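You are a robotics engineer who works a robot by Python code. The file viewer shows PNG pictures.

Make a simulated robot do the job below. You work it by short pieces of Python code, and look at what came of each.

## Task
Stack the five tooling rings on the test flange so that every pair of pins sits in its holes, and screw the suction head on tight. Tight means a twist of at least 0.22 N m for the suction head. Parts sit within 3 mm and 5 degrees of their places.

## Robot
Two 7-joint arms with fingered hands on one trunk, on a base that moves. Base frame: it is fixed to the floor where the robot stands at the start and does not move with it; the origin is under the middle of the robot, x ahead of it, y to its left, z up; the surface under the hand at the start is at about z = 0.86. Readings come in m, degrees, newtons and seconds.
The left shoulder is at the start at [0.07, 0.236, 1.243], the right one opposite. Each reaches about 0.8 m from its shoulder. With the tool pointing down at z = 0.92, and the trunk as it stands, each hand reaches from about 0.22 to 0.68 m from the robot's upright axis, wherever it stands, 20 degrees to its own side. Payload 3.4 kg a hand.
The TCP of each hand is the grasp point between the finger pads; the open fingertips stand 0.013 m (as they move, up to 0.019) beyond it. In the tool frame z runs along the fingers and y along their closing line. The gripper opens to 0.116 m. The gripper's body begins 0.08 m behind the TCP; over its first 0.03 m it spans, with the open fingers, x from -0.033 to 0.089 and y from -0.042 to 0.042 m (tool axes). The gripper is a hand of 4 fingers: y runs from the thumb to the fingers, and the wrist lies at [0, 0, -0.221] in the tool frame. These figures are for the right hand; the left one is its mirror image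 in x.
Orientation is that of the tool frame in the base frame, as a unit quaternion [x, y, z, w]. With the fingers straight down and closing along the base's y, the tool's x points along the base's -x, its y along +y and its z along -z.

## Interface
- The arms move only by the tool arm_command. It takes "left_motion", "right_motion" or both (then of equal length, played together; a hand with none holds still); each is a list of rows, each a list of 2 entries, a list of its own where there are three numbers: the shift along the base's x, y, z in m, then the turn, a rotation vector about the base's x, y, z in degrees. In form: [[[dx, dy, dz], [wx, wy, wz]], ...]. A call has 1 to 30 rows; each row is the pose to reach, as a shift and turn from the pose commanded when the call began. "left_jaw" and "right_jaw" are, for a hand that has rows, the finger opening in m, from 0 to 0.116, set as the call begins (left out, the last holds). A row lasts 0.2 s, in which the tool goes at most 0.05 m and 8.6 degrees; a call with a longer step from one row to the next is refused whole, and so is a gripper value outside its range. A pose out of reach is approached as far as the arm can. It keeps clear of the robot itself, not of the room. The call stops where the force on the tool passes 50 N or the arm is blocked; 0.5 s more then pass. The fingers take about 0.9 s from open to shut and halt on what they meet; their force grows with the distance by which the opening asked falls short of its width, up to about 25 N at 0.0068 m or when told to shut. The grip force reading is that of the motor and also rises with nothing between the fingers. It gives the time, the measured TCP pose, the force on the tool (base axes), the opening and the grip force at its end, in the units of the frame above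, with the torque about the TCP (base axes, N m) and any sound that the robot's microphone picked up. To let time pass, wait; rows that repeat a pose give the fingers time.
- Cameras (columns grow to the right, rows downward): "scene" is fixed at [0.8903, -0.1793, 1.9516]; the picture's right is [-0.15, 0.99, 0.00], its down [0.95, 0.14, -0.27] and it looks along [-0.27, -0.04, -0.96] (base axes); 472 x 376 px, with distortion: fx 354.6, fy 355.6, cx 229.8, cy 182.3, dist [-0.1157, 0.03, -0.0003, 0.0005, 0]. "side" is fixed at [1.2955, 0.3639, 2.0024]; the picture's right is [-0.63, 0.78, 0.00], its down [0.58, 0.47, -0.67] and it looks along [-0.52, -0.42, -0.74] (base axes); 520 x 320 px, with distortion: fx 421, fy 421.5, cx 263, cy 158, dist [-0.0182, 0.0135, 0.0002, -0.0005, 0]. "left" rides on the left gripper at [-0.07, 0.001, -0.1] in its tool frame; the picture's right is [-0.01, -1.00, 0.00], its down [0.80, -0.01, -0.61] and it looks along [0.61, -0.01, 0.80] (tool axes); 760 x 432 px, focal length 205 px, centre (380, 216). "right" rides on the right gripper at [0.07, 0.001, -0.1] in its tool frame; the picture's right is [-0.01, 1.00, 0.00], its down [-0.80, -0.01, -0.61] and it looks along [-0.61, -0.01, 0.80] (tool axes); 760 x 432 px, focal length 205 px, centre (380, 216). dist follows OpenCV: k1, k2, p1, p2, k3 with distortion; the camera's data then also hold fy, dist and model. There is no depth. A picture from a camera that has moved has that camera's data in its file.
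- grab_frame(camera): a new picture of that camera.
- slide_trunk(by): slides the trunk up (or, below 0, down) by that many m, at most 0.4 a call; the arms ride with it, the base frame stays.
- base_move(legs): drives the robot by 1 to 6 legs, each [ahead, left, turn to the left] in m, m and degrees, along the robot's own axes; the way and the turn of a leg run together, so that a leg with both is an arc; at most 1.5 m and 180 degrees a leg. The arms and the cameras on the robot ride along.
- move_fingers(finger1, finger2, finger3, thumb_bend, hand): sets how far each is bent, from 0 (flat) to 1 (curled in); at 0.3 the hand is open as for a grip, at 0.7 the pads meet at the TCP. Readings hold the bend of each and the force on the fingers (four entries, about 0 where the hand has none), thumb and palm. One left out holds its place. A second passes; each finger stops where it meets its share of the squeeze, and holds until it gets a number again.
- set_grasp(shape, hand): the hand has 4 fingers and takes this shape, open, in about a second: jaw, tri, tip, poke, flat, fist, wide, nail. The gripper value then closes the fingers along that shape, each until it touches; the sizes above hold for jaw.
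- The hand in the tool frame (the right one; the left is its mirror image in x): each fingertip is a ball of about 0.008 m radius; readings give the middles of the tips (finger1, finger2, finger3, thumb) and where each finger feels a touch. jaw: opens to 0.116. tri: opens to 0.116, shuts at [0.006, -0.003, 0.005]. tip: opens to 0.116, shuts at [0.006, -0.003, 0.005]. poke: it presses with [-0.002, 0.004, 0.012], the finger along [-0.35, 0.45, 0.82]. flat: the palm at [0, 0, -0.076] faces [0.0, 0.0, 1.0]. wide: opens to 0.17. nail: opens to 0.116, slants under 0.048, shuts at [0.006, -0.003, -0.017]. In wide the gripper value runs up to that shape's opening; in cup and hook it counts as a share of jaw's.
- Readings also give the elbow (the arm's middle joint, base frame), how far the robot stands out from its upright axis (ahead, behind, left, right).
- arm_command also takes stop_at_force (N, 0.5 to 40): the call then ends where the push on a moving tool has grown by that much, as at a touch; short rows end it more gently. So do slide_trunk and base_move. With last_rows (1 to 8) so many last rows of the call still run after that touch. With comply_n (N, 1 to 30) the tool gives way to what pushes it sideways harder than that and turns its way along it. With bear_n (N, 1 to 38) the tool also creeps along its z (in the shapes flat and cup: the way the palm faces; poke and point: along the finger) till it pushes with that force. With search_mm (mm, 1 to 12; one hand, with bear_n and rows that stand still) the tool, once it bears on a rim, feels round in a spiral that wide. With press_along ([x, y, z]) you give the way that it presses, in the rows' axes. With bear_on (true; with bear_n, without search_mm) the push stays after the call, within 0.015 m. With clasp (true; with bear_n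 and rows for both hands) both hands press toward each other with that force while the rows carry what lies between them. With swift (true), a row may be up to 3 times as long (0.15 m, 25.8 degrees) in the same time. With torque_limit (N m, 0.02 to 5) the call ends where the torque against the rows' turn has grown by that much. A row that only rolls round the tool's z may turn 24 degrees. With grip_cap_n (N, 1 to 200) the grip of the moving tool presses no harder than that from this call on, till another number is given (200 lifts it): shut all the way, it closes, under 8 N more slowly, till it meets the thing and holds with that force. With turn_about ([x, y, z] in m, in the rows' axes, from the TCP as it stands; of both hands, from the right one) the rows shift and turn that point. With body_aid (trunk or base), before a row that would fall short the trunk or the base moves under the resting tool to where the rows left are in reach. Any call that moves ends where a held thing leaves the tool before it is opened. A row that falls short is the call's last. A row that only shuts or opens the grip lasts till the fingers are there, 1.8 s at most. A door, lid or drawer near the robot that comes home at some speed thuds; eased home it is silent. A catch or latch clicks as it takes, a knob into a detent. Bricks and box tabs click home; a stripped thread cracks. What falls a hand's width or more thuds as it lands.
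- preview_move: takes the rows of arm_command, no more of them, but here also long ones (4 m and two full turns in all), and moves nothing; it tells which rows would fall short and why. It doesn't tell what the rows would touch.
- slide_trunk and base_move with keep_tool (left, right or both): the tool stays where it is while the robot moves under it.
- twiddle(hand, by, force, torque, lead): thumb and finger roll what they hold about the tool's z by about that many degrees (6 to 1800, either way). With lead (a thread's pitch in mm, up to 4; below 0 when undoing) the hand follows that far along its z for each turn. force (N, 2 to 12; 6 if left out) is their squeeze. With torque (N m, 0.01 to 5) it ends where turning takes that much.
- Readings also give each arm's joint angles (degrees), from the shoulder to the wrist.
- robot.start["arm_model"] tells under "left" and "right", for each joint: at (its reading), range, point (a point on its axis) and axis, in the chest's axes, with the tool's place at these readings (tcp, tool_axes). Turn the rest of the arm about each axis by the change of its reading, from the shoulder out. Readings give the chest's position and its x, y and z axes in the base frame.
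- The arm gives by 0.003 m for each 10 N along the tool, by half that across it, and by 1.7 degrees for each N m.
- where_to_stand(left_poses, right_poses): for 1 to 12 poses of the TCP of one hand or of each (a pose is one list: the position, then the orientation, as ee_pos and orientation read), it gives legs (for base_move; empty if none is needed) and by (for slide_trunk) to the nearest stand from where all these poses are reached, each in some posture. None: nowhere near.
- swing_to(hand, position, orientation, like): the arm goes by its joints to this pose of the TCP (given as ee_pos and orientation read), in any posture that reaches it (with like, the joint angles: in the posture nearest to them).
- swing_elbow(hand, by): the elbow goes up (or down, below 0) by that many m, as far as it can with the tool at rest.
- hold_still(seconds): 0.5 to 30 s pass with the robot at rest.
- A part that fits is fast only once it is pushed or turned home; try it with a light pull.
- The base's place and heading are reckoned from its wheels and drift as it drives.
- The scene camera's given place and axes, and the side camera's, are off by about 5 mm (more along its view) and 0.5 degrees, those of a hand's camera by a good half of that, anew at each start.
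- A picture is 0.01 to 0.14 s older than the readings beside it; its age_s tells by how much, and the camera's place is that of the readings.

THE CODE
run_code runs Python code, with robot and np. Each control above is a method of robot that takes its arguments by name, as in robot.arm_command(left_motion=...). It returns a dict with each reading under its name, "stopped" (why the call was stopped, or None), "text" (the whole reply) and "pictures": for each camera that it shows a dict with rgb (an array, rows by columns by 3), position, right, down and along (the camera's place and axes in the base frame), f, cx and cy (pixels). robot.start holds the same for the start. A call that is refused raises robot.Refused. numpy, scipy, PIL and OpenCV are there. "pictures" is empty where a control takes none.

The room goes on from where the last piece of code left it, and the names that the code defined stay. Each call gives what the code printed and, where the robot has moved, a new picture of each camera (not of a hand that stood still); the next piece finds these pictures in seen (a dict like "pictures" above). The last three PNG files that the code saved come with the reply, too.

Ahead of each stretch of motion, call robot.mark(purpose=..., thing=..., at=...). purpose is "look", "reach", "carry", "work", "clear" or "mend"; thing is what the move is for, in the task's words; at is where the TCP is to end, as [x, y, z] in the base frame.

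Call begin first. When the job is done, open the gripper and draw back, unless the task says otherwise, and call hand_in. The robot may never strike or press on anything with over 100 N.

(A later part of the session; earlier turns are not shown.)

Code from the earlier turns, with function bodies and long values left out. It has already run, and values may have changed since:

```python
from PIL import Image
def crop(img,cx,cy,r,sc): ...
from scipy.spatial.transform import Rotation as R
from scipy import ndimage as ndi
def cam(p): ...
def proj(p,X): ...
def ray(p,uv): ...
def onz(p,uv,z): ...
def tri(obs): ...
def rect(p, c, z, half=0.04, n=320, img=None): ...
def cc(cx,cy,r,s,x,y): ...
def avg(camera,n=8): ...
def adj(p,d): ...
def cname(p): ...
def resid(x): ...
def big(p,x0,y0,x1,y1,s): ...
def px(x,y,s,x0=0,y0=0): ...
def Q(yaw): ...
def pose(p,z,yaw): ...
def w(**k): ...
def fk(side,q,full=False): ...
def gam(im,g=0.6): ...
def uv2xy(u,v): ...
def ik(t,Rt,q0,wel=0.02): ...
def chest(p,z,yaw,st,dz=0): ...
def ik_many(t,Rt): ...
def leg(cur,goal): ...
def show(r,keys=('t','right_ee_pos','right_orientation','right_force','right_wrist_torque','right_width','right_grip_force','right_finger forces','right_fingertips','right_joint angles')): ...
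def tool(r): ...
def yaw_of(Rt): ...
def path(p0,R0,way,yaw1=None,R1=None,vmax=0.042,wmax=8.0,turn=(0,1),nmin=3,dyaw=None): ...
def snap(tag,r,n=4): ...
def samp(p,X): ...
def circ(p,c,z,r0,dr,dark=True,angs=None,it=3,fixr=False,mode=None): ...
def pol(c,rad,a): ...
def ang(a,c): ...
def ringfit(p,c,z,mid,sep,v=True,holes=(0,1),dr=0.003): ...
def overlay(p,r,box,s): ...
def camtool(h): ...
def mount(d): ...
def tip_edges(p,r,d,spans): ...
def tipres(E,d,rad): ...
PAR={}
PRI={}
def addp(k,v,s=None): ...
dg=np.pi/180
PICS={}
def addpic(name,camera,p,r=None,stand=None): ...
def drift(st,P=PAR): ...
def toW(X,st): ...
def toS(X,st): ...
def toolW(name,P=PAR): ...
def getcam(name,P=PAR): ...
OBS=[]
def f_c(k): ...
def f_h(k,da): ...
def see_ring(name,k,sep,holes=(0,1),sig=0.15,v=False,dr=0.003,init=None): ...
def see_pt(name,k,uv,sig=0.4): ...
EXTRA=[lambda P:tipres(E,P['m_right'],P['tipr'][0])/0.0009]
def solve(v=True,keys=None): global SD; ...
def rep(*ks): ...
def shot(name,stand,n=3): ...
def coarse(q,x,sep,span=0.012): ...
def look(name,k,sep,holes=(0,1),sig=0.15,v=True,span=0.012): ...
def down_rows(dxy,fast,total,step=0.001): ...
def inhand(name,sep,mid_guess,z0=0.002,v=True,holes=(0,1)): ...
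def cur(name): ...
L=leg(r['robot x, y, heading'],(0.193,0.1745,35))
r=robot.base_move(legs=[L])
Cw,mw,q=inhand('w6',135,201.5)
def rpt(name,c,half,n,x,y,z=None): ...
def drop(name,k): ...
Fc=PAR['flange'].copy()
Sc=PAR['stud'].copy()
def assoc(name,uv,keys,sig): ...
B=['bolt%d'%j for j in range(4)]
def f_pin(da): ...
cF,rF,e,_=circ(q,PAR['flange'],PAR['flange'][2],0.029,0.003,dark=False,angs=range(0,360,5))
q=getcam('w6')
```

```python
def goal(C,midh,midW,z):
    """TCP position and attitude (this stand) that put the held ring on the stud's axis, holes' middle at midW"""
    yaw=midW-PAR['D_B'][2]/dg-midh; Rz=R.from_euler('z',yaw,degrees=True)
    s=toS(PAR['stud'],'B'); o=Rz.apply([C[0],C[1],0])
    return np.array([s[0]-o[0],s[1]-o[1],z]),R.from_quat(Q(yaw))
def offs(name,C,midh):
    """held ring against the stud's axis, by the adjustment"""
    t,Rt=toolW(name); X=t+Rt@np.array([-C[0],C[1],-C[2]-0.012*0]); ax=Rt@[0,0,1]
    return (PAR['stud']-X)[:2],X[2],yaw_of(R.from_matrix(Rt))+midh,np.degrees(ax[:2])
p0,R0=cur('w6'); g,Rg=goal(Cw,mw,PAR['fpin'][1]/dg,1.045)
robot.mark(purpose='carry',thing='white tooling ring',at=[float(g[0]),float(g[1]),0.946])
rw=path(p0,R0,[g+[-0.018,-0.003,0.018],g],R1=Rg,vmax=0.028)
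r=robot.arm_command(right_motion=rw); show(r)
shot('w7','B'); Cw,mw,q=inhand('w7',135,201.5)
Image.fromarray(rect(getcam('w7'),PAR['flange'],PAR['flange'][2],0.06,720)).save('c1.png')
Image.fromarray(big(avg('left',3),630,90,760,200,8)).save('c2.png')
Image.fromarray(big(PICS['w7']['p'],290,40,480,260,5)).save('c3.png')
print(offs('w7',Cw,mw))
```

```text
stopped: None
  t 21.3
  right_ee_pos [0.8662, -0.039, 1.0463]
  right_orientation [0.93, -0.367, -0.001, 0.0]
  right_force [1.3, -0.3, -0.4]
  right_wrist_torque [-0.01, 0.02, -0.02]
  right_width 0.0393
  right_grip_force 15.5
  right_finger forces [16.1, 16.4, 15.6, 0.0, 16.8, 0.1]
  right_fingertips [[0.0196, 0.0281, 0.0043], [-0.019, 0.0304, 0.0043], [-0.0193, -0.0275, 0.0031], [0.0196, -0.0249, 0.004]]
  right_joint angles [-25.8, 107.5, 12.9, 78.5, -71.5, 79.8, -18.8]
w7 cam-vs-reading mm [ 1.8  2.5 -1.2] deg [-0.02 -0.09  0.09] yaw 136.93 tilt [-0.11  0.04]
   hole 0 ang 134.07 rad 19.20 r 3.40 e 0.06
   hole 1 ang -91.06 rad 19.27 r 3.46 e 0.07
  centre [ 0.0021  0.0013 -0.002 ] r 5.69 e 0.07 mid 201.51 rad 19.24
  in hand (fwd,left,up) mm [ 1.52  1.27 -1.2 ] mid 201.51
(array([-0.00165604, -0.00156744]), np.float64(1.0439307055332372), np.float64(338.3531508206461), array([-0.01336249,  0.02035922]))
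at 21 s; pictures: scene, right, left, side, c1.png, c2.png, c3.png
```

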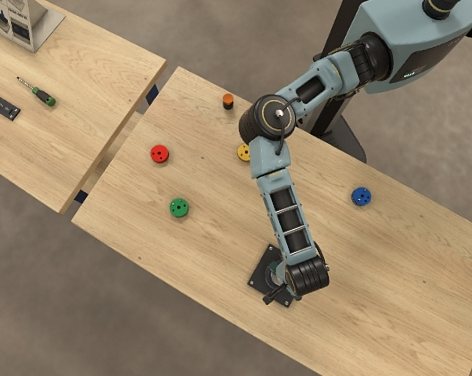

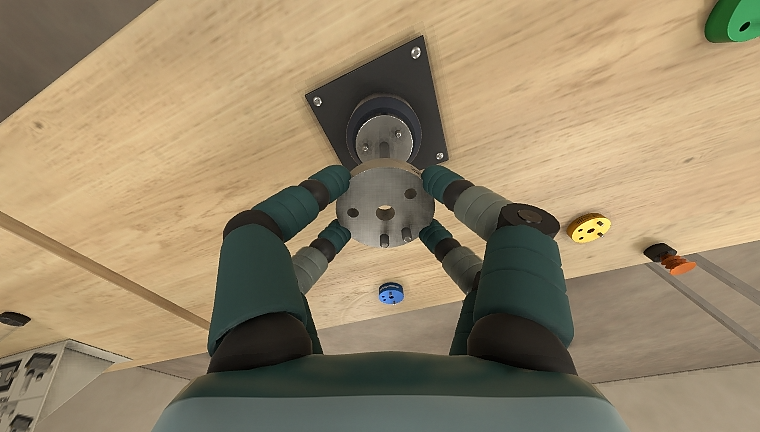

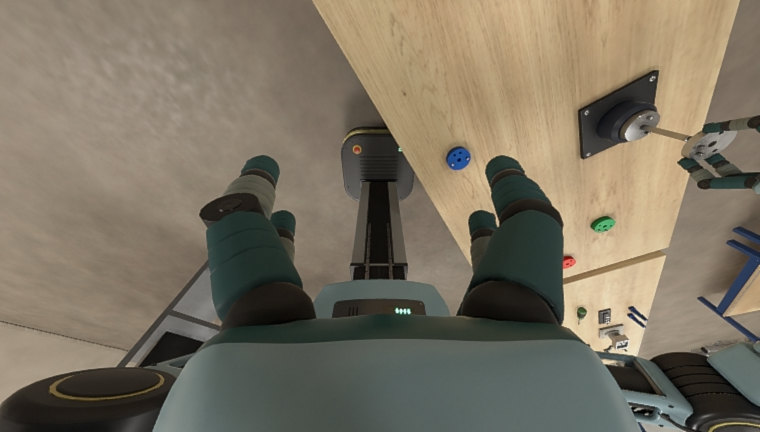

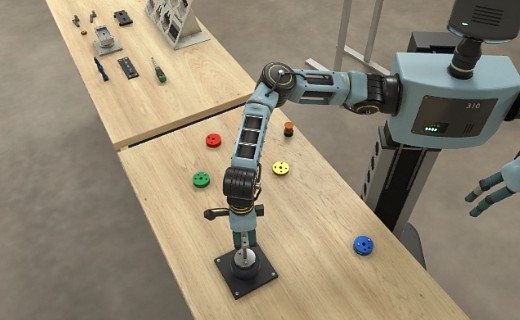

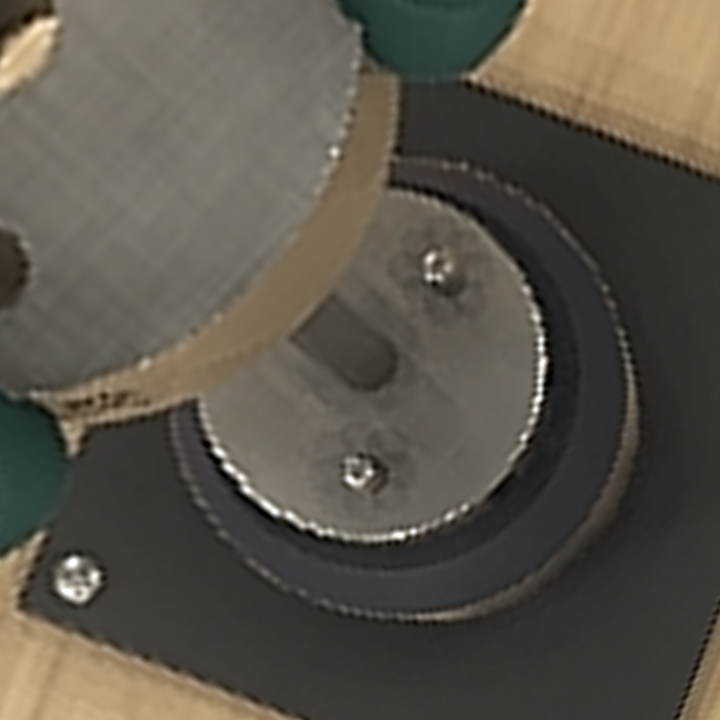

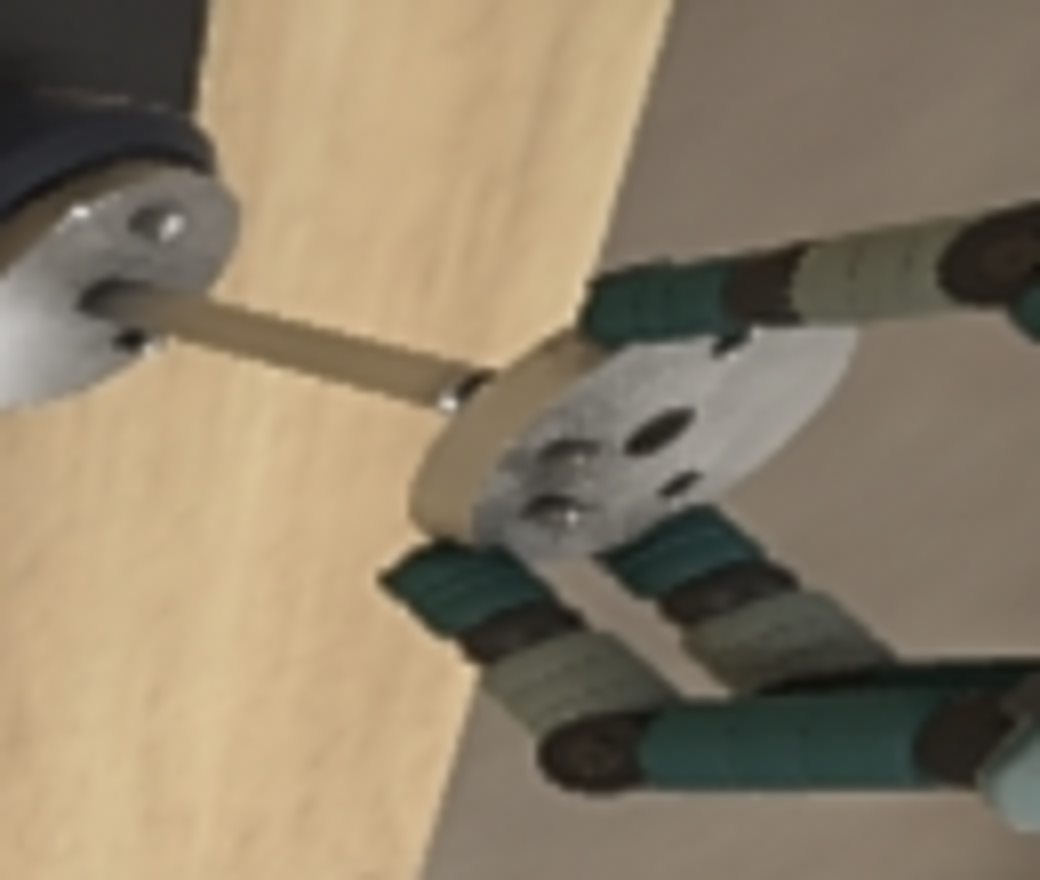

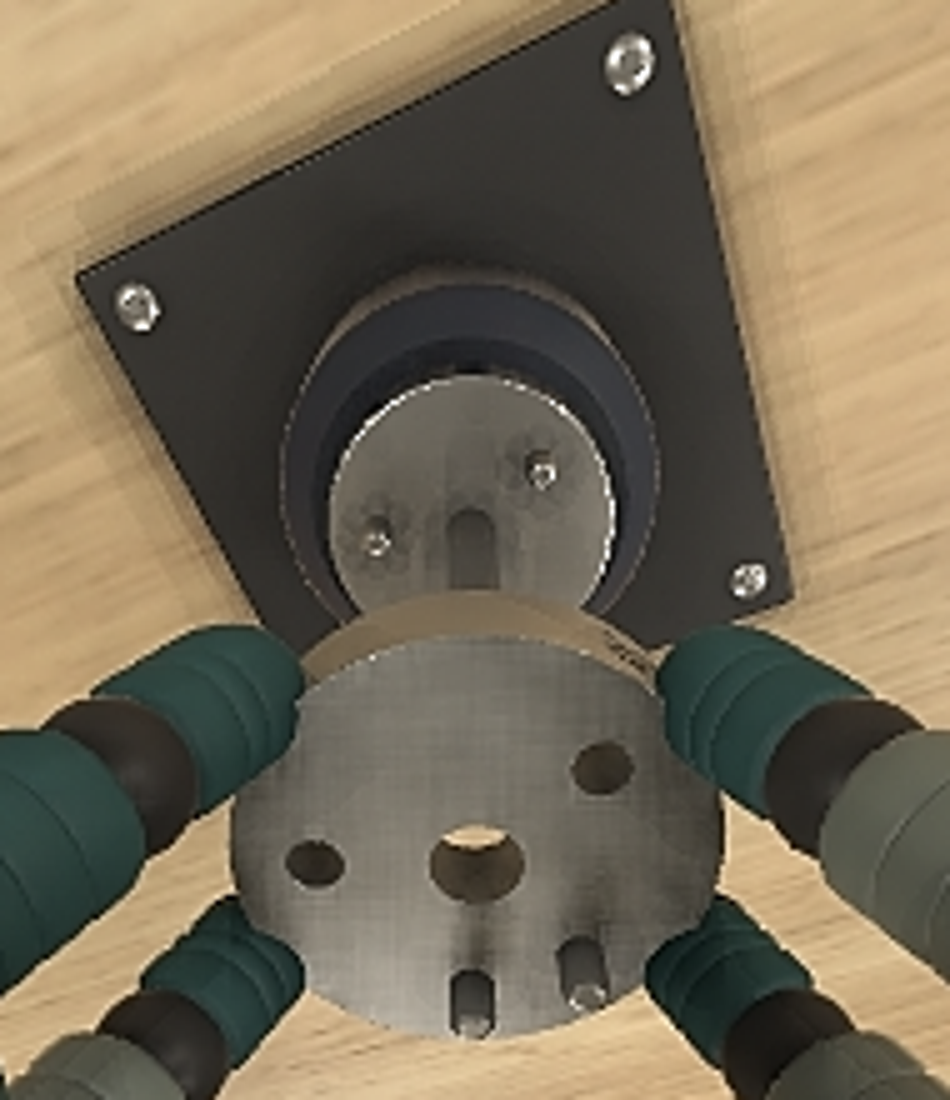

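```python
for k in PAR:
    if k[:2]=='n_': PRI[k]=(np.zeros(6),np.array([.0009]*3+[.1*dg]*3))
def bolts(name,sig=0.3,which=range(4)):
    q=getcam(name)
    for j in which:
        k='bolt%d'%j
        c,rr,e,_=circ(q,PAR[k],PAR[k][2],0.0052,0.003,mode='bright',it=3)
        drop(name,k)
        if e<0.35 and 0.004<rr<0.0065 and np.linalg.norm(c-PAR[k])<0.004: see_pt(name,k,proj(q,c),sig); print(k,((c-PAR[k])*1000).round(1)[:2],round(rr*1000,1),end=' | ')
    print()
q=getcam('w7')
cF,rF,e,_=circ(q,PAR['flange']+[0.001,0,0],PAR['flange'][2],0.0293,0.002,mode='bright',angs=list(range(195,440,5))); print('flange',cF,rF,e)
see_pt('w7','flange',proj(q,cF),0.25)
for xy in [(630,64),(138,307),(749,579)]: assoc('w7',px(*xy,5,290,40),B,0.3)
for uv in [px(541,472,5,290,40),px(376,541,5,290,40)]:
    d=[np.linalg.norm(proj(q,f_pin(da)(PAR))-np.array(uv)) for da in(-67.5,67.5)]; print(np.round(d,1))
    OBS.append(('w7',f_pin([-67.5,67.5][int(np.argmin(d))]),np.array(uv),0.3,'fpin'))
look('w7','yellow',75,sig=0.25); look('w7','blue',45,sig=0.25)
solve(); rep('m_right','rad','stud','flange','D_B','n_w6','n_w7'); print('pin',PAR['fpin'][0],PAR['fpin'][1]/dg,SD['fpin'][1]/dg)
Cw,mw,q=inhand('w7',135,201.5)
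print(offs('w7',Cw,mw))
# cross-check with the left camera: ring's centre hole against the stud's line
addpic('l7','left',avg('left',4),None,'B'); ql=getcam('l7')
t,Rt=toolW('w7'); X=t+Rt@np.array([-Cw[0],Cw[1],-Cw[2]])
print('left: hole seen',px(660,430,8,630,90),'expected',proj(ql,X),'stud foot seen',px(104,299,8,630,90),'expected',proj(ql,PAR['flange']))
```

```text
flange [ 0.8650348  -0.03957813  0.92847647] 0.029563446778668935 0.12810067642756925
w7 bolt3 2.26 | w7 bolt2 1.81 | w7 bolt0 1.43 | [ 2.1 35.5]
[36.   1.5]
w7 yellow coarse shift mm [ 2.2 -0.8] 0.0
   hole 0 ang 43.49 rad 18.61 r 3.36 e 0.35
   hole 1 ang 118.06 rad 19.41 r 3.17 e 0.25
  centre [ 0.4952 -0.1904  0.8734] r 5.63 e 0.32 mid 80.78 rad 19.01
w7 blue coarse shift mm [ 1.8 -1.3] -4.0
   hole 0 ang 37.01 rad 19.11 r 2.86 e 0.13
   hole 1 ang 83.57 rad 18.98 r 2.90 e 0.44
  centre [0.5863 0.1929 0.8794] r 5.29 e 0.35 mid 60.29 rad 19.04
rms 0.42 worst [('Sright', 'green', [2.2, -0.6]), ('Sscene', 'yellow', [-0.2, -1.4]), ('Sscene', 'red', [-0.7, 1.3]), ('Sside', 'green', [1.1, 0.6])]
m_right [ 0.3 -4.   5.3] [-0.23  0.21 -0.47] +- [0.4 0.3 0.7] [0.07 0.08 0.11]
rad [19.1] [] +- [0.1] []
stud [ 864.   -39.4 1022.5] [] +- [1.6 1.6 1. ] []
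flange [864.  -39.3 928.8] [] +- [1.6 1.6 1.2] []
D_B [-1.1  1.4] [-0.19] +- [1.7 1.8] [0.1]
n_w6 [ 0.8 -0.6  0.5] [-0.01  0.02  0.04] +- [0.7 0.6 0.5] [0.07 0.08 0.07]
n_w7 [-0.7  0.   0.3] [ 0.02  0.04 -0.03] +- [0.7 0.6 0.6] [0.08 0.08 0.07]
pin 0.006516444675922583 -21.289553287203514 0.5407138811751979
   hole 0 ang 134.06 rad 19.19 r 3.40 e 0.06
   hole 1 ang -91.06 rad 19.26 r 3.46 e 0.07
  centre [ 0.0021  0.0012 -0.002 ] r 5.68 e 0.07 mid 201.50 rad 19.22
  in hand (fwd,left,up) mm [ 1.55  1.21 -1.23] mid 201.50
(array([-0.00018064, -0.00190899]), np.float64(1.0441932808125216), np.float64(338.29947162821657), array([-0.0503582,  0.0387747]))
left: hole seen (712.0625, 143.3125) expected [710.28177061 144.46099896] stud foot seen (642.5625, 126.9375) expected [640.80362251 126.89022112]
at 21 s; pictures: none, as the robot has not moved
```

```python
def studline(q,z0,z1,n=12,v=True):
    """sideways offset of the seen stud from the modelled axis (m, along 'side'), at several heights"""
    c=np.array(q['position']); a=PAR['stud'][:2]-c[:2]; a/=np.linalg.norm(a); side=np.array([-a[1],a[0],0])
    out=[]; ss=np.linspace(-0.011,0.011,111)
    for z in np.linspace(z0,z1,n):
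        X=np.r_[PAR['stud'][:2],z]+ss[:,None]*side
        vv=np.mean([samp(q,X+[0,0,dz])[0] for dz in(-0.001,0,0.001)],0); g=ndi.gaussian_filter1d(np.linalg.norm(np.gradient(vv,axis=0),axis=1),1.5)
        def pk(lo,hi):
            m=(ss>lo)&(ss<hi); i=np.where(m)[0][g[m].argmax()]; w=g[i-3:i+4]**2; return (ss[i-3:i+4]*w).sum()/w.sum()
        l,h=pk(-0.0085,-0.002),pk(0.002,0.0085); out.append((z,(l+h)/2,h-l))
    out=np.array(out)
    if v: print('side',side.round(2),'z',out[:,0].round(3),'\n off',(out[:,1]*1000).round(1),'\n width',(out[:,2]*1000).round(1))
    return side,out
side,o=studline(ql,0.955,1.0)
f=ringfit(ql,X+[0.001,0.001,0],X[2],338.3,135,dr=0.002,holes=(0,))
print('left: hole offset along side',(f['C'][:2]-PAR['stud'][:2])@side[:2]*1000,' right cam says',(X[:2]-PAR['stud'][:2])@side[:2]*1000)
qr=getcam('w7'); side2,o2=studline(qr,0.931,0.955,6); print('right: ring along side',(X[:2]-PAR['stud'][:2])@side2[:2]*1000)
Image.fromarray(rect(ql,PAR['stud'],X[2],0.04,640)).save('c1.png')
```

```text
side [0.92 0.4  0.  ] z [0.955 0.959 0.963 0.967 0.971 0.975 0.98  0.984 0.988 0.992 0.996 1.   ] 
 off [1.2 1.4 1.1 1.3 1.3 1.2 1.3 1.2 1.3 1.3 1.2 1.4] 
 width [9.6 9.6 9.4 9.8 9.4 9.6 9.4 9.3 9.8 9.4 9.6 9.6]
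   hole 0 ang -90.08 rad 18.83 r 2.87 e 0.17
  centre [ 0.866  -0.0376  1.0442] r 4.99 e 0.11 mid 337.42 rad 18.83
left: hole offset along side 2.610050859261758  right cam says 0.9298438096298216
side [-0.63 -0.77  0.  ] z [0.931 0.936 0.941 0.945 0.95  0.955] 
 off [0.  0.2 0.1 0.2 0.2 0.1] 
 width [10.4 10.   9.4  9.6  9.7  9.7]
right: ring along side -1.5922597118627029
at 21 s; pictures: c1.png
```

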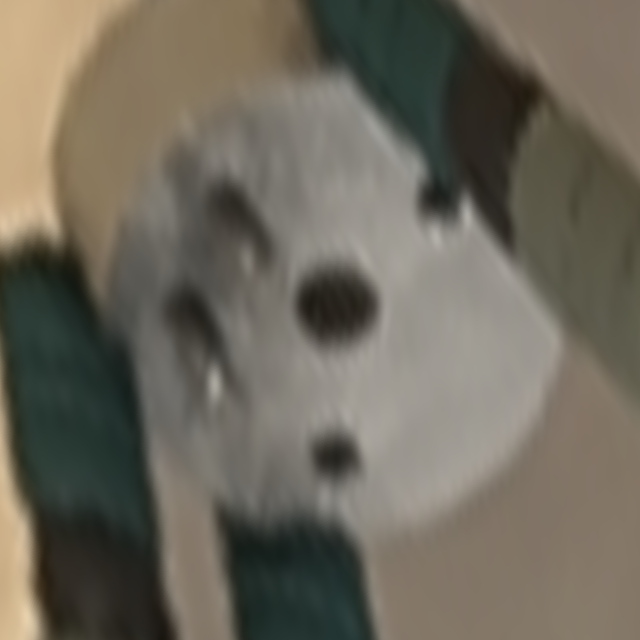

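```python
def thread_rows(dxy,dyaw,gap,total):
    zs=[0.002,max(0.004,gap-0.004),gap-0.001,gap+0.0015,gap+0.004]
    while zs[-1]<total-0.006: zs.append(min(zs[-1]+0.01,total-0.003))
    zs.append(total)
    return [[[float(dxy[0]),float(dxy[1]),-float(z)],[0,0,float(dyaw)]] for z in zs]
r=robot.arm_command(right_motion=thread_rows([-0.00045,-0.00185],0.3,0.0097,0.091),stop_at_force=4); show(r)
shot('w8','B'); Cw,mw,q=inhand('w8',135,201.5,holes=(0,1)) if r['stopped'] else (Cw,mw,q)
Image.fromarray(big(avg('left',3),600,80,730,190,8)).save('c2.png')
Image.fromarray(big(PICS['w8']['p'],290,100,480,340,4)).save('c3.png')
```

```text
stopped: stopped in row 7 (right hand): the force on the tool changed by as much as was asked; the commanded pose now lies on the row's line, as far along as the tool got
  t 23.5
  right_ee_pos [0.867, -0.0392, 1.0242]
  right_orientation [0.93, -0.367, -0.001, 0.0]
  right_force [-0.4, 1.2, -0.6]
  right_wrist_torque [0.0, 0.0, 0.0]
  right_width 0.0391
  right_grip_force 15.5
  right_finger forces [16.8, 16.7, 16.5, 0.1, 17.3, 0.0]
  right_fingertips [[0.0196, 0.0281, 0.0043], [-0.019, 0.0304, 0.0043], [-0.0193, -0.0275, 0.0031], [0.0196, -0.0249, 0.004]]
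  right_joint angles [-28.5, 107.0, 12.5, 78.5, -71.5, 76.7, -19.1]
w8 cam-vs-reading mm [-0.4  0.3  0.1] deg [ 0.05 -0.06  0.1 ] yaw 136.93 tilt [-0.11  0.04]
   hole 0 ang 134.65 rad 19.55 r 3.39 e 0.06
   hole 1 ang -91.76 rad 19.21 r 3.44 e 0.08
  centre [ 0.0025  0.0011 -0.002 ] r 5.66 e 0.22 mid 201.45 rad 19.38
  in hand (fwd,left,up) mm [ 1.36  1.08 -0.44] mid 201.45
at 24 s; pictures: scene, right, side, c2.png, c3.png
```

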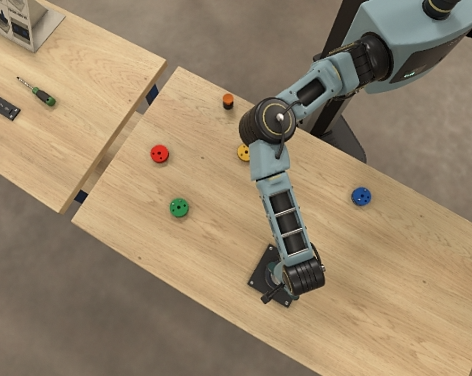

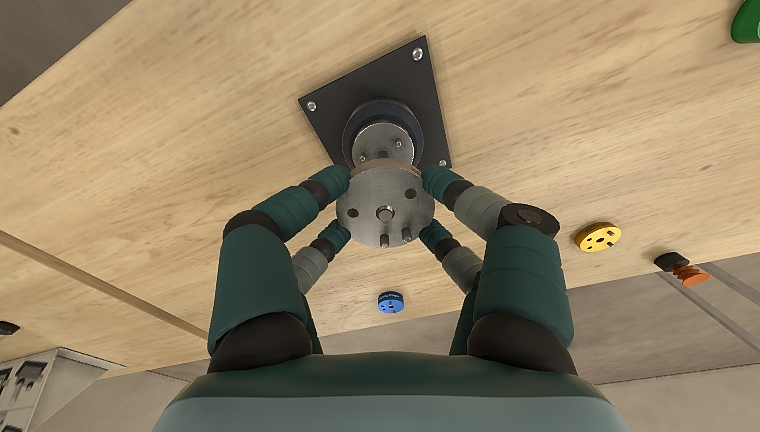

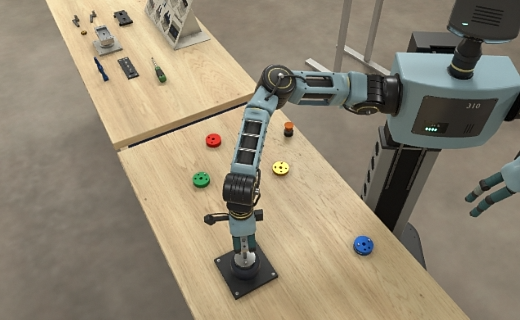

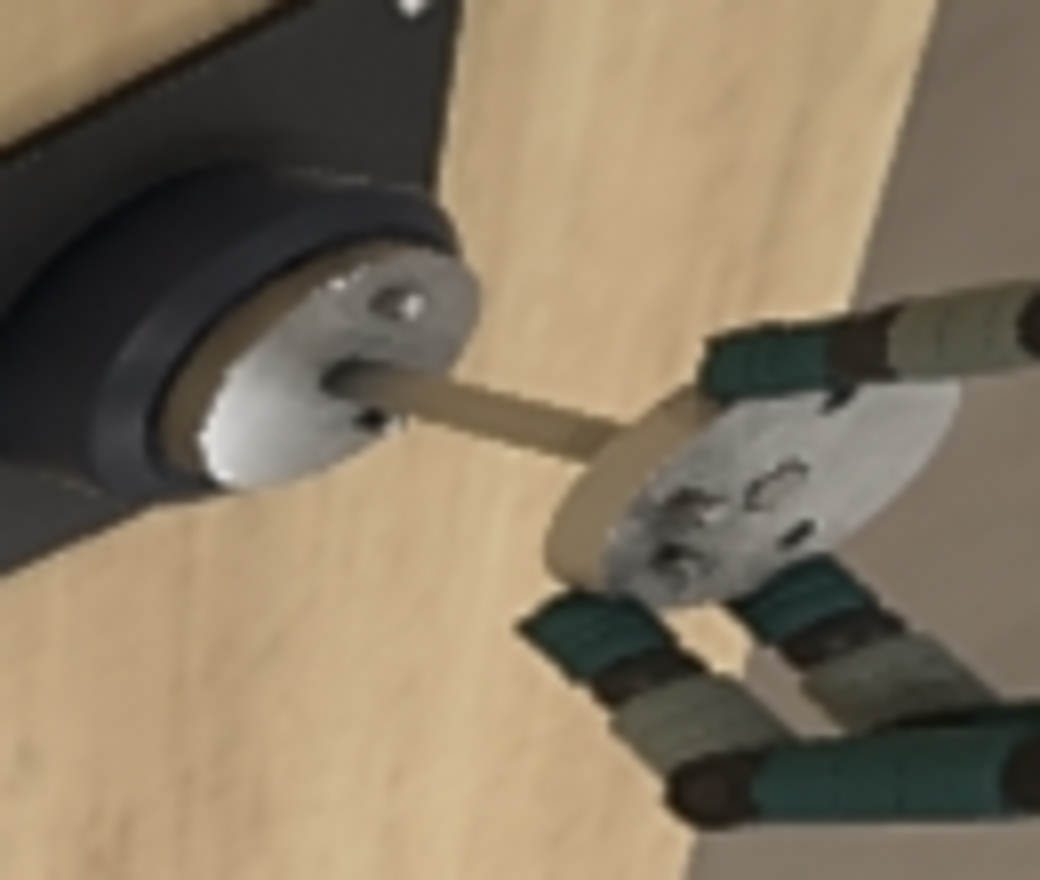

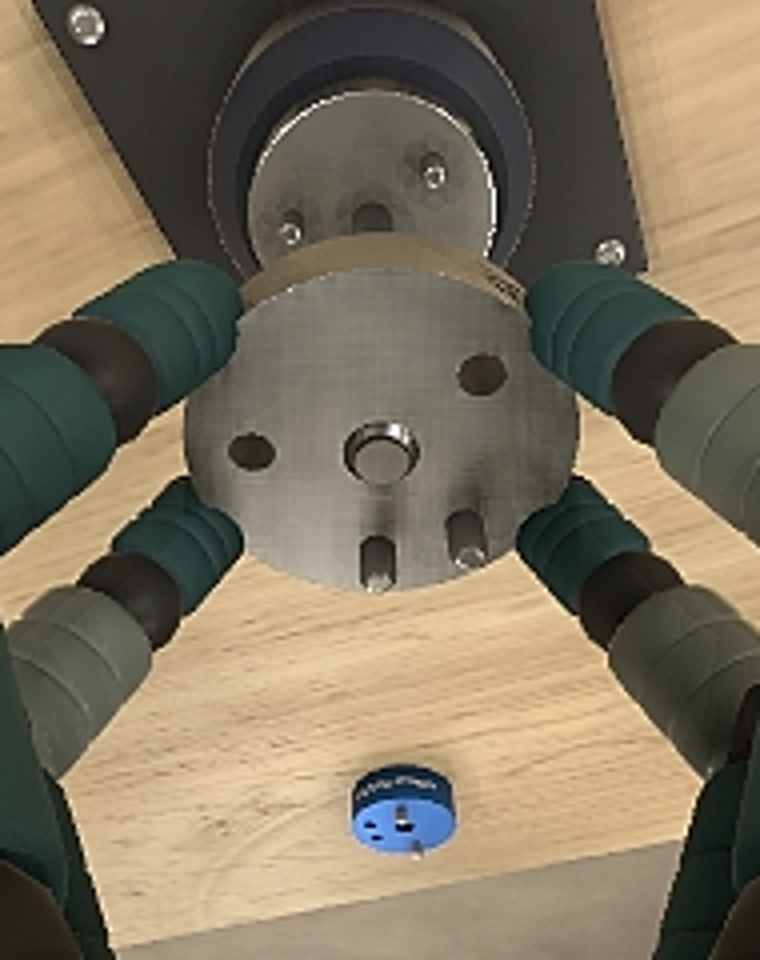

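```python
zs=[0.004,0.014,0.024,0.034,0.044,0.054,0.063,0.068,0.071,0.073,0.075,0.0765,0.078,0.079,0.080,0.081,0.082,0.083,0.084]
r=robot.arm_command(right_motion=[[[0,0,-z],[0,0,0]] for z in zs],stop_at_force=7); show(r); print(r.get('right_touch'))
shot('w9','B'); print(PICS['w9']['t'])
Image.fromarray(big(avg('left',3),590,75,720,185,8)).save('c2.png')
Image.fromarray(big(PICS['w9']['p'],290,100,480,340,4)).save('c3.png')
```

```text
stopped: None
  t 29.1
  right_ee_pos [0.8679, -0.041, 0.9436]
  right_orientation [0.931, -0.366, -0.001, -0.001]
  right_force [-0.5, 1.1, 3.2]
  right_wrist_torque [-0.01, 0.01, 0.03]
  right_width 0.039
  right_grip_force 16.5
  right_finger forces [17.6, 17.4, 17.7, 0.0, 18.0, 4.1]
  right_fingertips [[0.0196, 0.0281, 0.0043], [-0.019, 0.0304, 0.0043], [-0.0193, -0.0275, 0.0031], [0.0196, -0.0249, 0.004]]
  right_joint angles [-46.0, 109.3, 15.0, 76.1, -66.9, 62.8, -20.9]
[[0.016, 0.0228, 0.005], [-0.0159, 0.0267, 0.0031], [-0.0148, -0.0235, 0.004], [0.0162, -0.0209, 0.0038]]
w9 cam-vs-reading mm [-0.8  0.5 -1.8] deg [-0.1   0.02  0.09] yaw 137.08 tilt [-0.06  0.15]
[ 0.86709274 -0.04045117  0.94180566]
at 29 s; pictures: scene, right, side, c2.png, c3.png
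```

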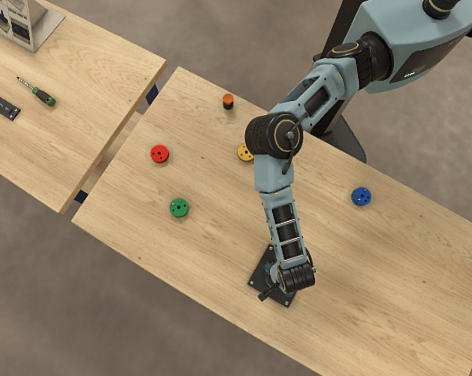

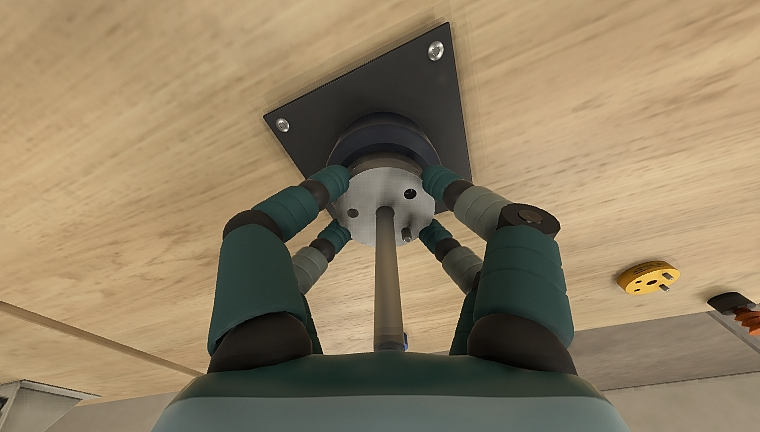

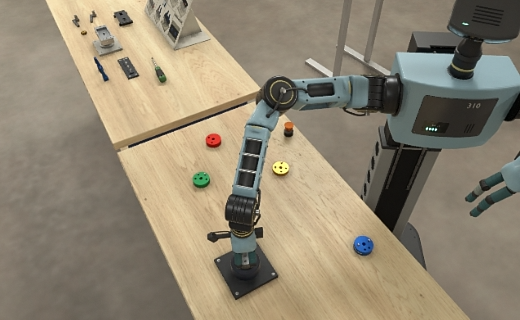

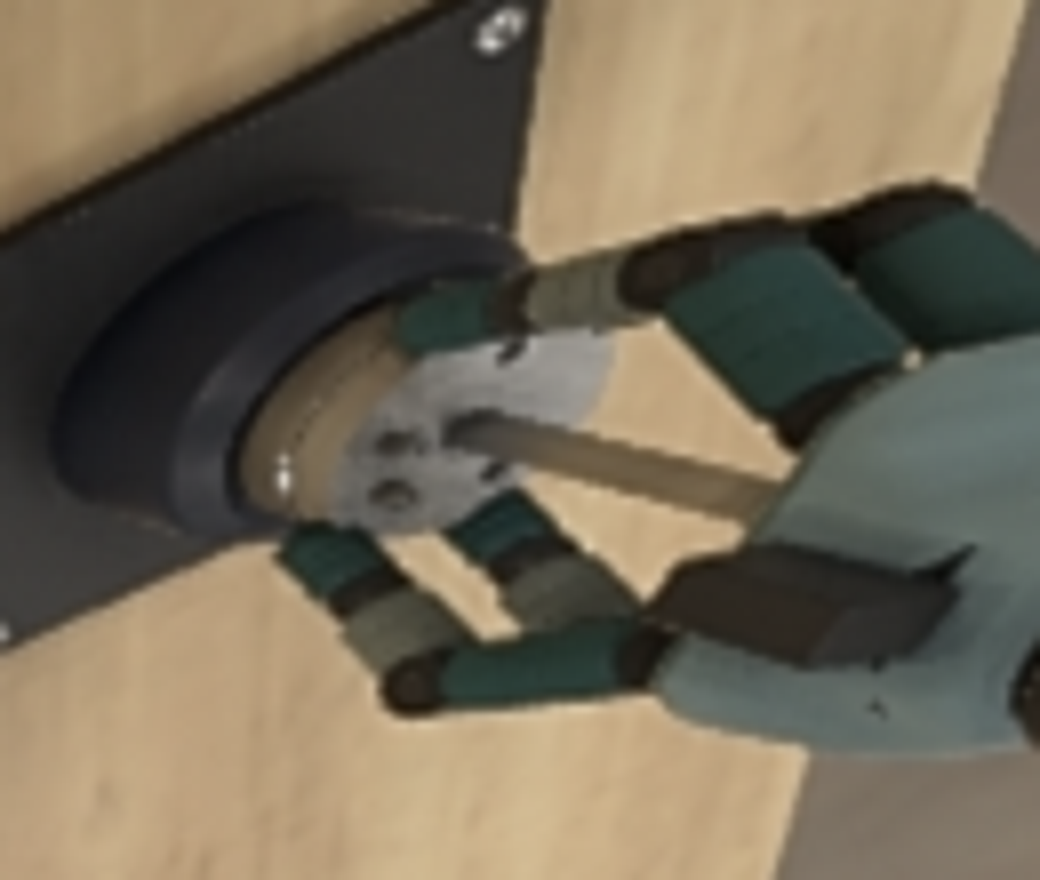

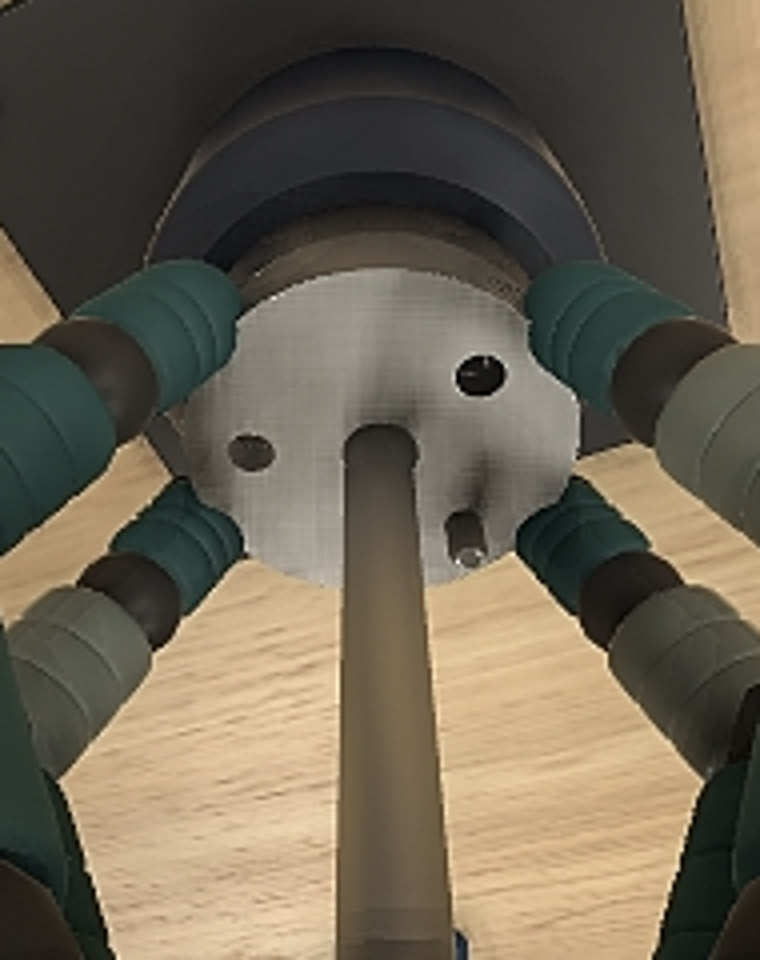

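```python
# pins against holes on the white ring, from the pictures taken in the hand
Cw,mw,q=inhand('w7',135,201.5,v=False)
Image.fromarray(rect(q,Cw,Cw[2]+0.0066,0.032,640)).save('c1.png')
def pre_rows(name,k,yaw,z,ztop=1.052):
    p0,R0=cur(name); g=toS(PAR[k][:3],'B'); g[2]=z
    d=g[:2]-p0[:2]; u=d/np.linalg.norm(d)
    way=[[p0[0],p0[1],max(p0[2]+0.01,ztop-0.025)],[*(p0[:2]+0.035*u),ztop+0.008],[*(p0[:2]+0.13*u),ztop],[*(g[:2]-0.035*u),z+0.055],g]
    L=np.linalg.norm(np.diff(np.array([p0]+way),axis=0),axis=1); f0=L[0]/L.sum()
    return path(p0,R0,way,yaw1=yaw,turn=(f0*0.6,0.97),vmax=0.042),g
rwb,g=pre_rows('w9','blue',41,0.905)
print(len(rwb),g,robot.preview_move(right_motion=rwb)['text'])
print(np.round([a[0] for a in rwb],3)+PICS['w9']['t'].round(3))
```

```text
17 [0.58512069 0.19437139 0.905     ] every row is in reach
right fingertips at the last pose, as now bent (base frame): [[0.552, 0.204, 0.9], [0.58, 0.231, 0.9], [0.618, 0.187, 0.9], [0.587, 0.164, 0.9]]
[[ 8.670e-01 -4.000e-02  9.590e-01]
 [ 8.670e-01 -4.000e-02  9.980e-01]
 [ 8.650e-01 -3.800e-02  1.036e+00]
 [ 8.420e-01 -1.900e-02  1.060e+00]
 [ 8.180e-01  1.000e-03  1.059e+00]
 [ 7.930e-01  2.100e-02  1.056e+00]
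 [ 7.700e-01  4.100e-02  1.053e+00]
 [ 7.490e-01  5.800e-02  1.048e+00]
 [ 7.280e-01  7.600e-02  1.041e+00]
 [ 7.070e-01  9.300e-02  1.032e+00]
 [ 6.850e-01  1.110e-01  1.021e+00]
 [ 6.640e-01  1.290e-01  1.007e+00]
 [ 6.420e-01  1.470e-01  9.900e-01]
 [ 6.210e-01  1.650e-01  9.700e-01]
 [ 6.010e-01  1.820e-01  9.430e-01]
 [ 5.900e-01  1.910e-01  9.170e-01]
 [ 5.850e-01  1.950e-01  9.050e-01]]
at 29 s; pictures: scene, side, c1.png
```

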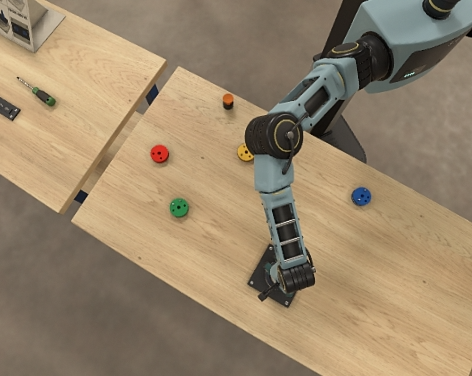

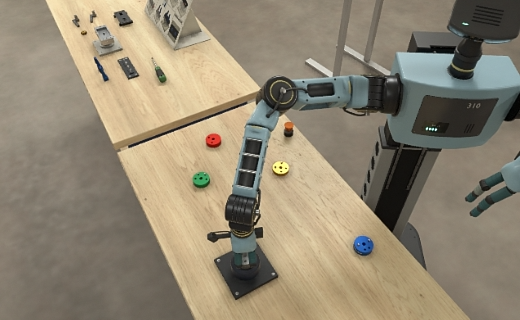

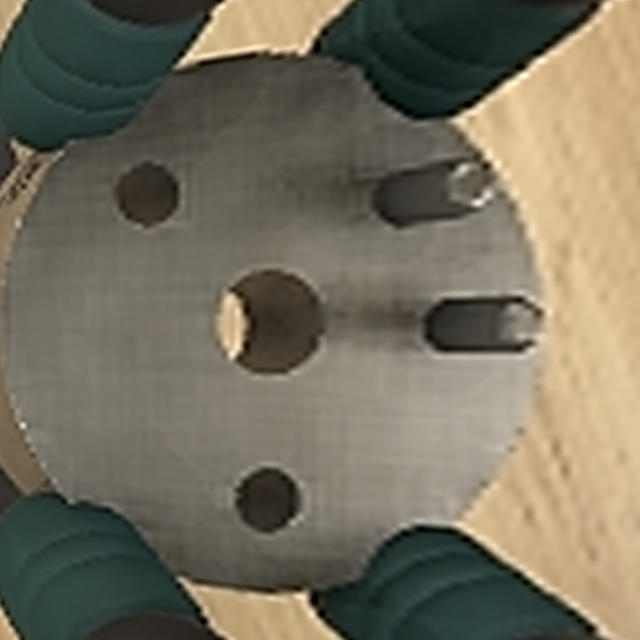

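```python
def release(name,ztop=1.048,jaw=0.076):
    p0,R0=cur(name); h=ztop-p0[2]
    n=max(2,int(np.ceil(h/0.04))+1); s=np.linspace(0,1,n+1)[1:]; s=0.5*s+0.5*(3*s*s-2*s**3)
    return [[[0,0,0.0005],[0,0,0]]]+[[[0,0,float(h*a)],[0,0,0]] for a in s]
robot.mark(purpose='clear',thing='white tooling ring',at=[0.867,-0.040,1.048])
rw=release('w9'); rw[0][0][2]=0.0
r=robot.arm_command(right_motion=rw,right_jaw=0.076); show(r)
shot('w10','B')
addp('whiteP',np.r_[PAR['flange']+[0,0,0.012],338.7*dg])
Image.fromarray(rect(getcam('w10'),PAR['whiteP'],PAR['whiteP'][2],0.045,720)).save('c1.png')
Image.fromarray(big(avg('left',3),590,75,720,185,8)).save('c2.png')
```

```text
stopped: None
  t 32.4
  right_ee_pos [0.8666, -0.0392, 1.047]
  right_orientation [0.93, -0.367, -0.001, -0.001]
  right_force [-0.3, 0.7, 0.6]
  right_wrist_torque [-0.01, 0.01, -0.01]
  right_width 0.0764
  right_grip_force 0.0
  right_finger forces [0.0, 0.0, 0.0, 0.0, 0.0, 0.1]
  right_fingertips [[0.0188, 0.0457, 0.005], [-0.0193, 0.0458, 0.0052], [-0.0199, -0.0454, 0.0053], [0.0188, -0.0458, 0.0052]]
  right_joint angles [-24.2, 108.3, 10.4, 78.6, -70.4, 79.1, -19.3]
w10 cam-vs-reading mm [ 0.2 -0.3  0.1] deg [-0.12 -0.03  0.09] yaw 136.93 tilt [-0.06  0.15]
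at 32 s; pictures: scene, right, side, c1.png, c2.png
```

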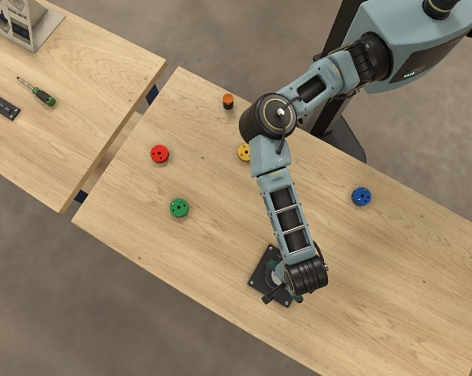

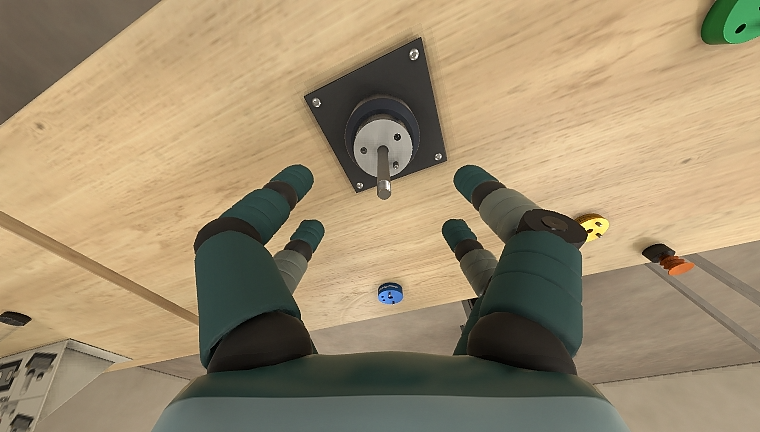

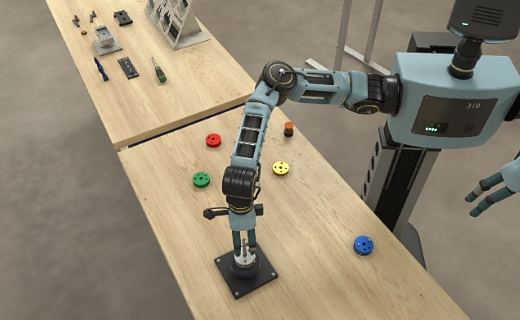

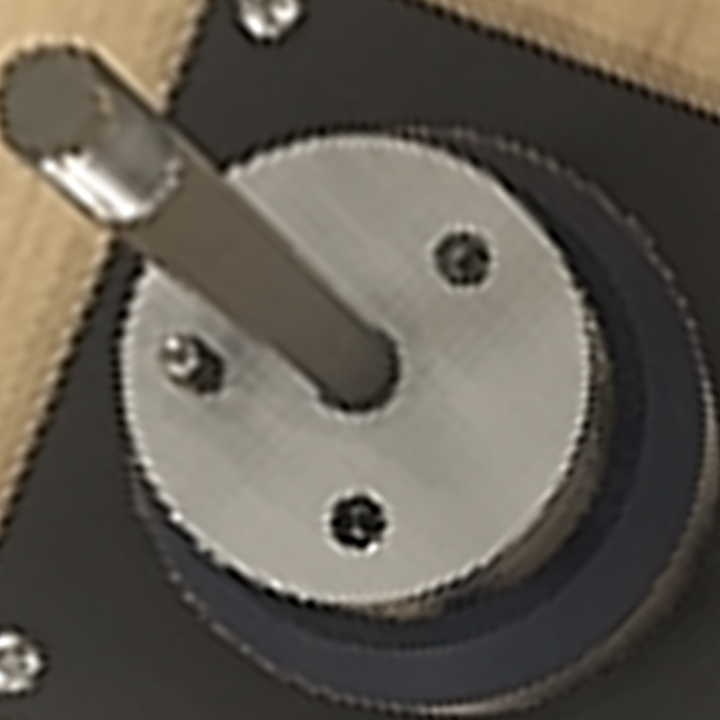

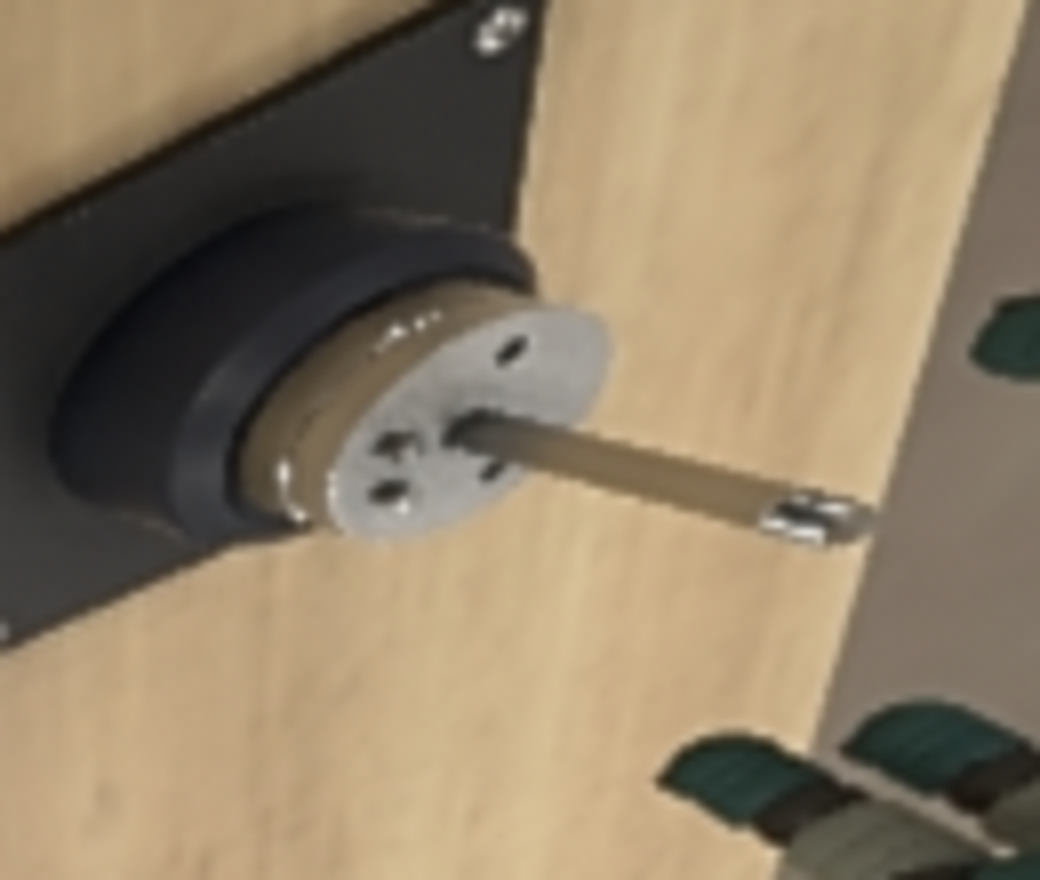

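```python
def seated(name,k,sep,sig=0.2,angs=None):
    """a ring on the stud: rim and the two holes"""
    q=getcam(name); x=PAR[k]; drop(name,k)
    C,rr,e,_=circ(q,x,x[2],0.0291,0.0025,dark=False,angs=angs or list(range(165,290,5))+list(range(375,470,5)))
    H=[circ(q,pol(C,0.019,x[3]/dg+(j-.5)*sep),x[2],0.0033,0.002) for j in(0,1)]
    print(k,'rim',((C-x[:3])*1000).round(1),round(rr*1000,2),round(e,2),'holes',[(round(ang(h[0],C),1),round(np.linalg.norm(h[0]-C)*1000,2),round(h[2],2)) for h in H])
    OBS.append((name,f_c(k),proj(q,C),sig*1.5,k))
    for j in(0,1): OBS.append((name,f_h(k,(j-.5)*sep),proj(q,H[j][0]),sig,k))
    return C,H
bolts('w10'); C,H=seated('w10','whiteP',135)
see_pt('w10','stud',rpt('w10',PAR['whiteP'],0.045,720,51,97),0.4)
EXTRA.append(lambda P:(P['whiteP'][:2]-P['stud'][:2])/0.0005)
solve(); rep('stud','flange','whiteP','n_w10')
def travel(name,k,yaw,z):
    p0,R0=cur(name); g=toS(PAR[k][:3],'B'); g[2]=z
    d=g[:2]-p0[:2]; u=d/np.linalg.norm(d)
    way=[[*(p0[:2]+0.10*u),p0[2]],[*(g[:2]-0.04*u),z+0.05],g]
    return path(p0,R0,way,yaw1=yaw,turn=(0,0.95),vmax=0.042,wmax=8.4),g
yawb=137-(PAR['whiteP'][3]/dg-180-PAR['blue'][3]/dg); print(yawb)
rw,g=travel('w10','blue',yawb,0.905)
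pv=robot.preview_move(right_motion=rw)['text']; print(pv)
assert pv.startswith('every row')
robot.mark(purpose='reach',thing='blue tooling ring',at=[float(g[0]),float(g[1]),0.876])
r=robot.arm_command(right_motion=rw); show(r)
shot('b1','B'); print(PICS['b1']['t'])
Image.fromarray(rect(getcam('b1'),PAR['blue'],PAR['blue'][2],0.045,720)).save('c1.png')
```

```text
bolt0 [-0.8 -0.6] 4.7 | bolt1 [-0.5 -0.2] 4.8 | bolt2 [-0.3 -0.6] 4.5 | bolt3 [-0.2 -0.9] 4.6 | 
whiteP rim [-0.5 -1.2  0. ] 29.26 0.08 holes [(np.float64(-89.2), np.float64(19.1), np.float64(0.08)), (np.float64(45.8), np.float64(19.2), np.float64(0.08))]
rms 0.42 worst [('Sright', 'green', [2.2, -0.6]), ('Sscene', 'yellow', [-0.2, -1.4]), ('Sscene', 'red', [-0.7, 1.3]), ('Sright', 'green', [0.2, 1.2])]
stud [ 863.9  -39.5 1023.3] [] +- [1.6 1.6 0.9] []
flange [864.  -39.5 929.3] [] +- [1.6 1.5 1.2] []
whiteP [863.8 -40.1 940.7] [338.26] +- [1.6 1.6 1.5] [0.47]
n_w10 [ 0.1  0.1 -0.3] [ 0.05  0.   -0.  ] +- [0.4 0.4 0.4] [0.07 0.06 0.06]
40.891150275328215
every row is in reach
right fingertips at the last pose, as now bent (base frame): [[0.541, 0.216, 0.9], [0.569, 0.241, 0.9], [0.63, 0.172, 0.9], [0.601, 0.147, 0.9]]
stopped: None
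  t 36.7
  right_ee_pos [0.5856, 0.1936, 0.9058]
  right_orientation [-0.352, 0.936, 0.001, -0.003]
  right_force [-0.3, 0.0, -0.6]
  right_wrist_torque [0.02, -0.02, -0.01]
  right_width 0.0764
  right_grip_force 0.0
  right_finger forces [0.1, 0.0, 0.0, 0.1, 0.0, 0.0]
  right_fingertips [[0.0188, 0.0457, 0.005], [-0.0193, 0.0458, 0.0052], [-0.0199, -0.0454, 0.0053], [0.0188, -0.0458, 0.0052]]
  right_joint angles [-56.1, 137.5, 26.2, 131.4, -95.8, 44.9, 161.2]
b1 cam-vs-reading mm [-0.5 -0.  -2.1] deg [0.15 0.08 0.12] yaw 41.22 tilt [-0.36 -0.01]
[0.58512659 0.19355935 0.90369002]
at 37 s; pictures: scene, right, side, c1.png
```

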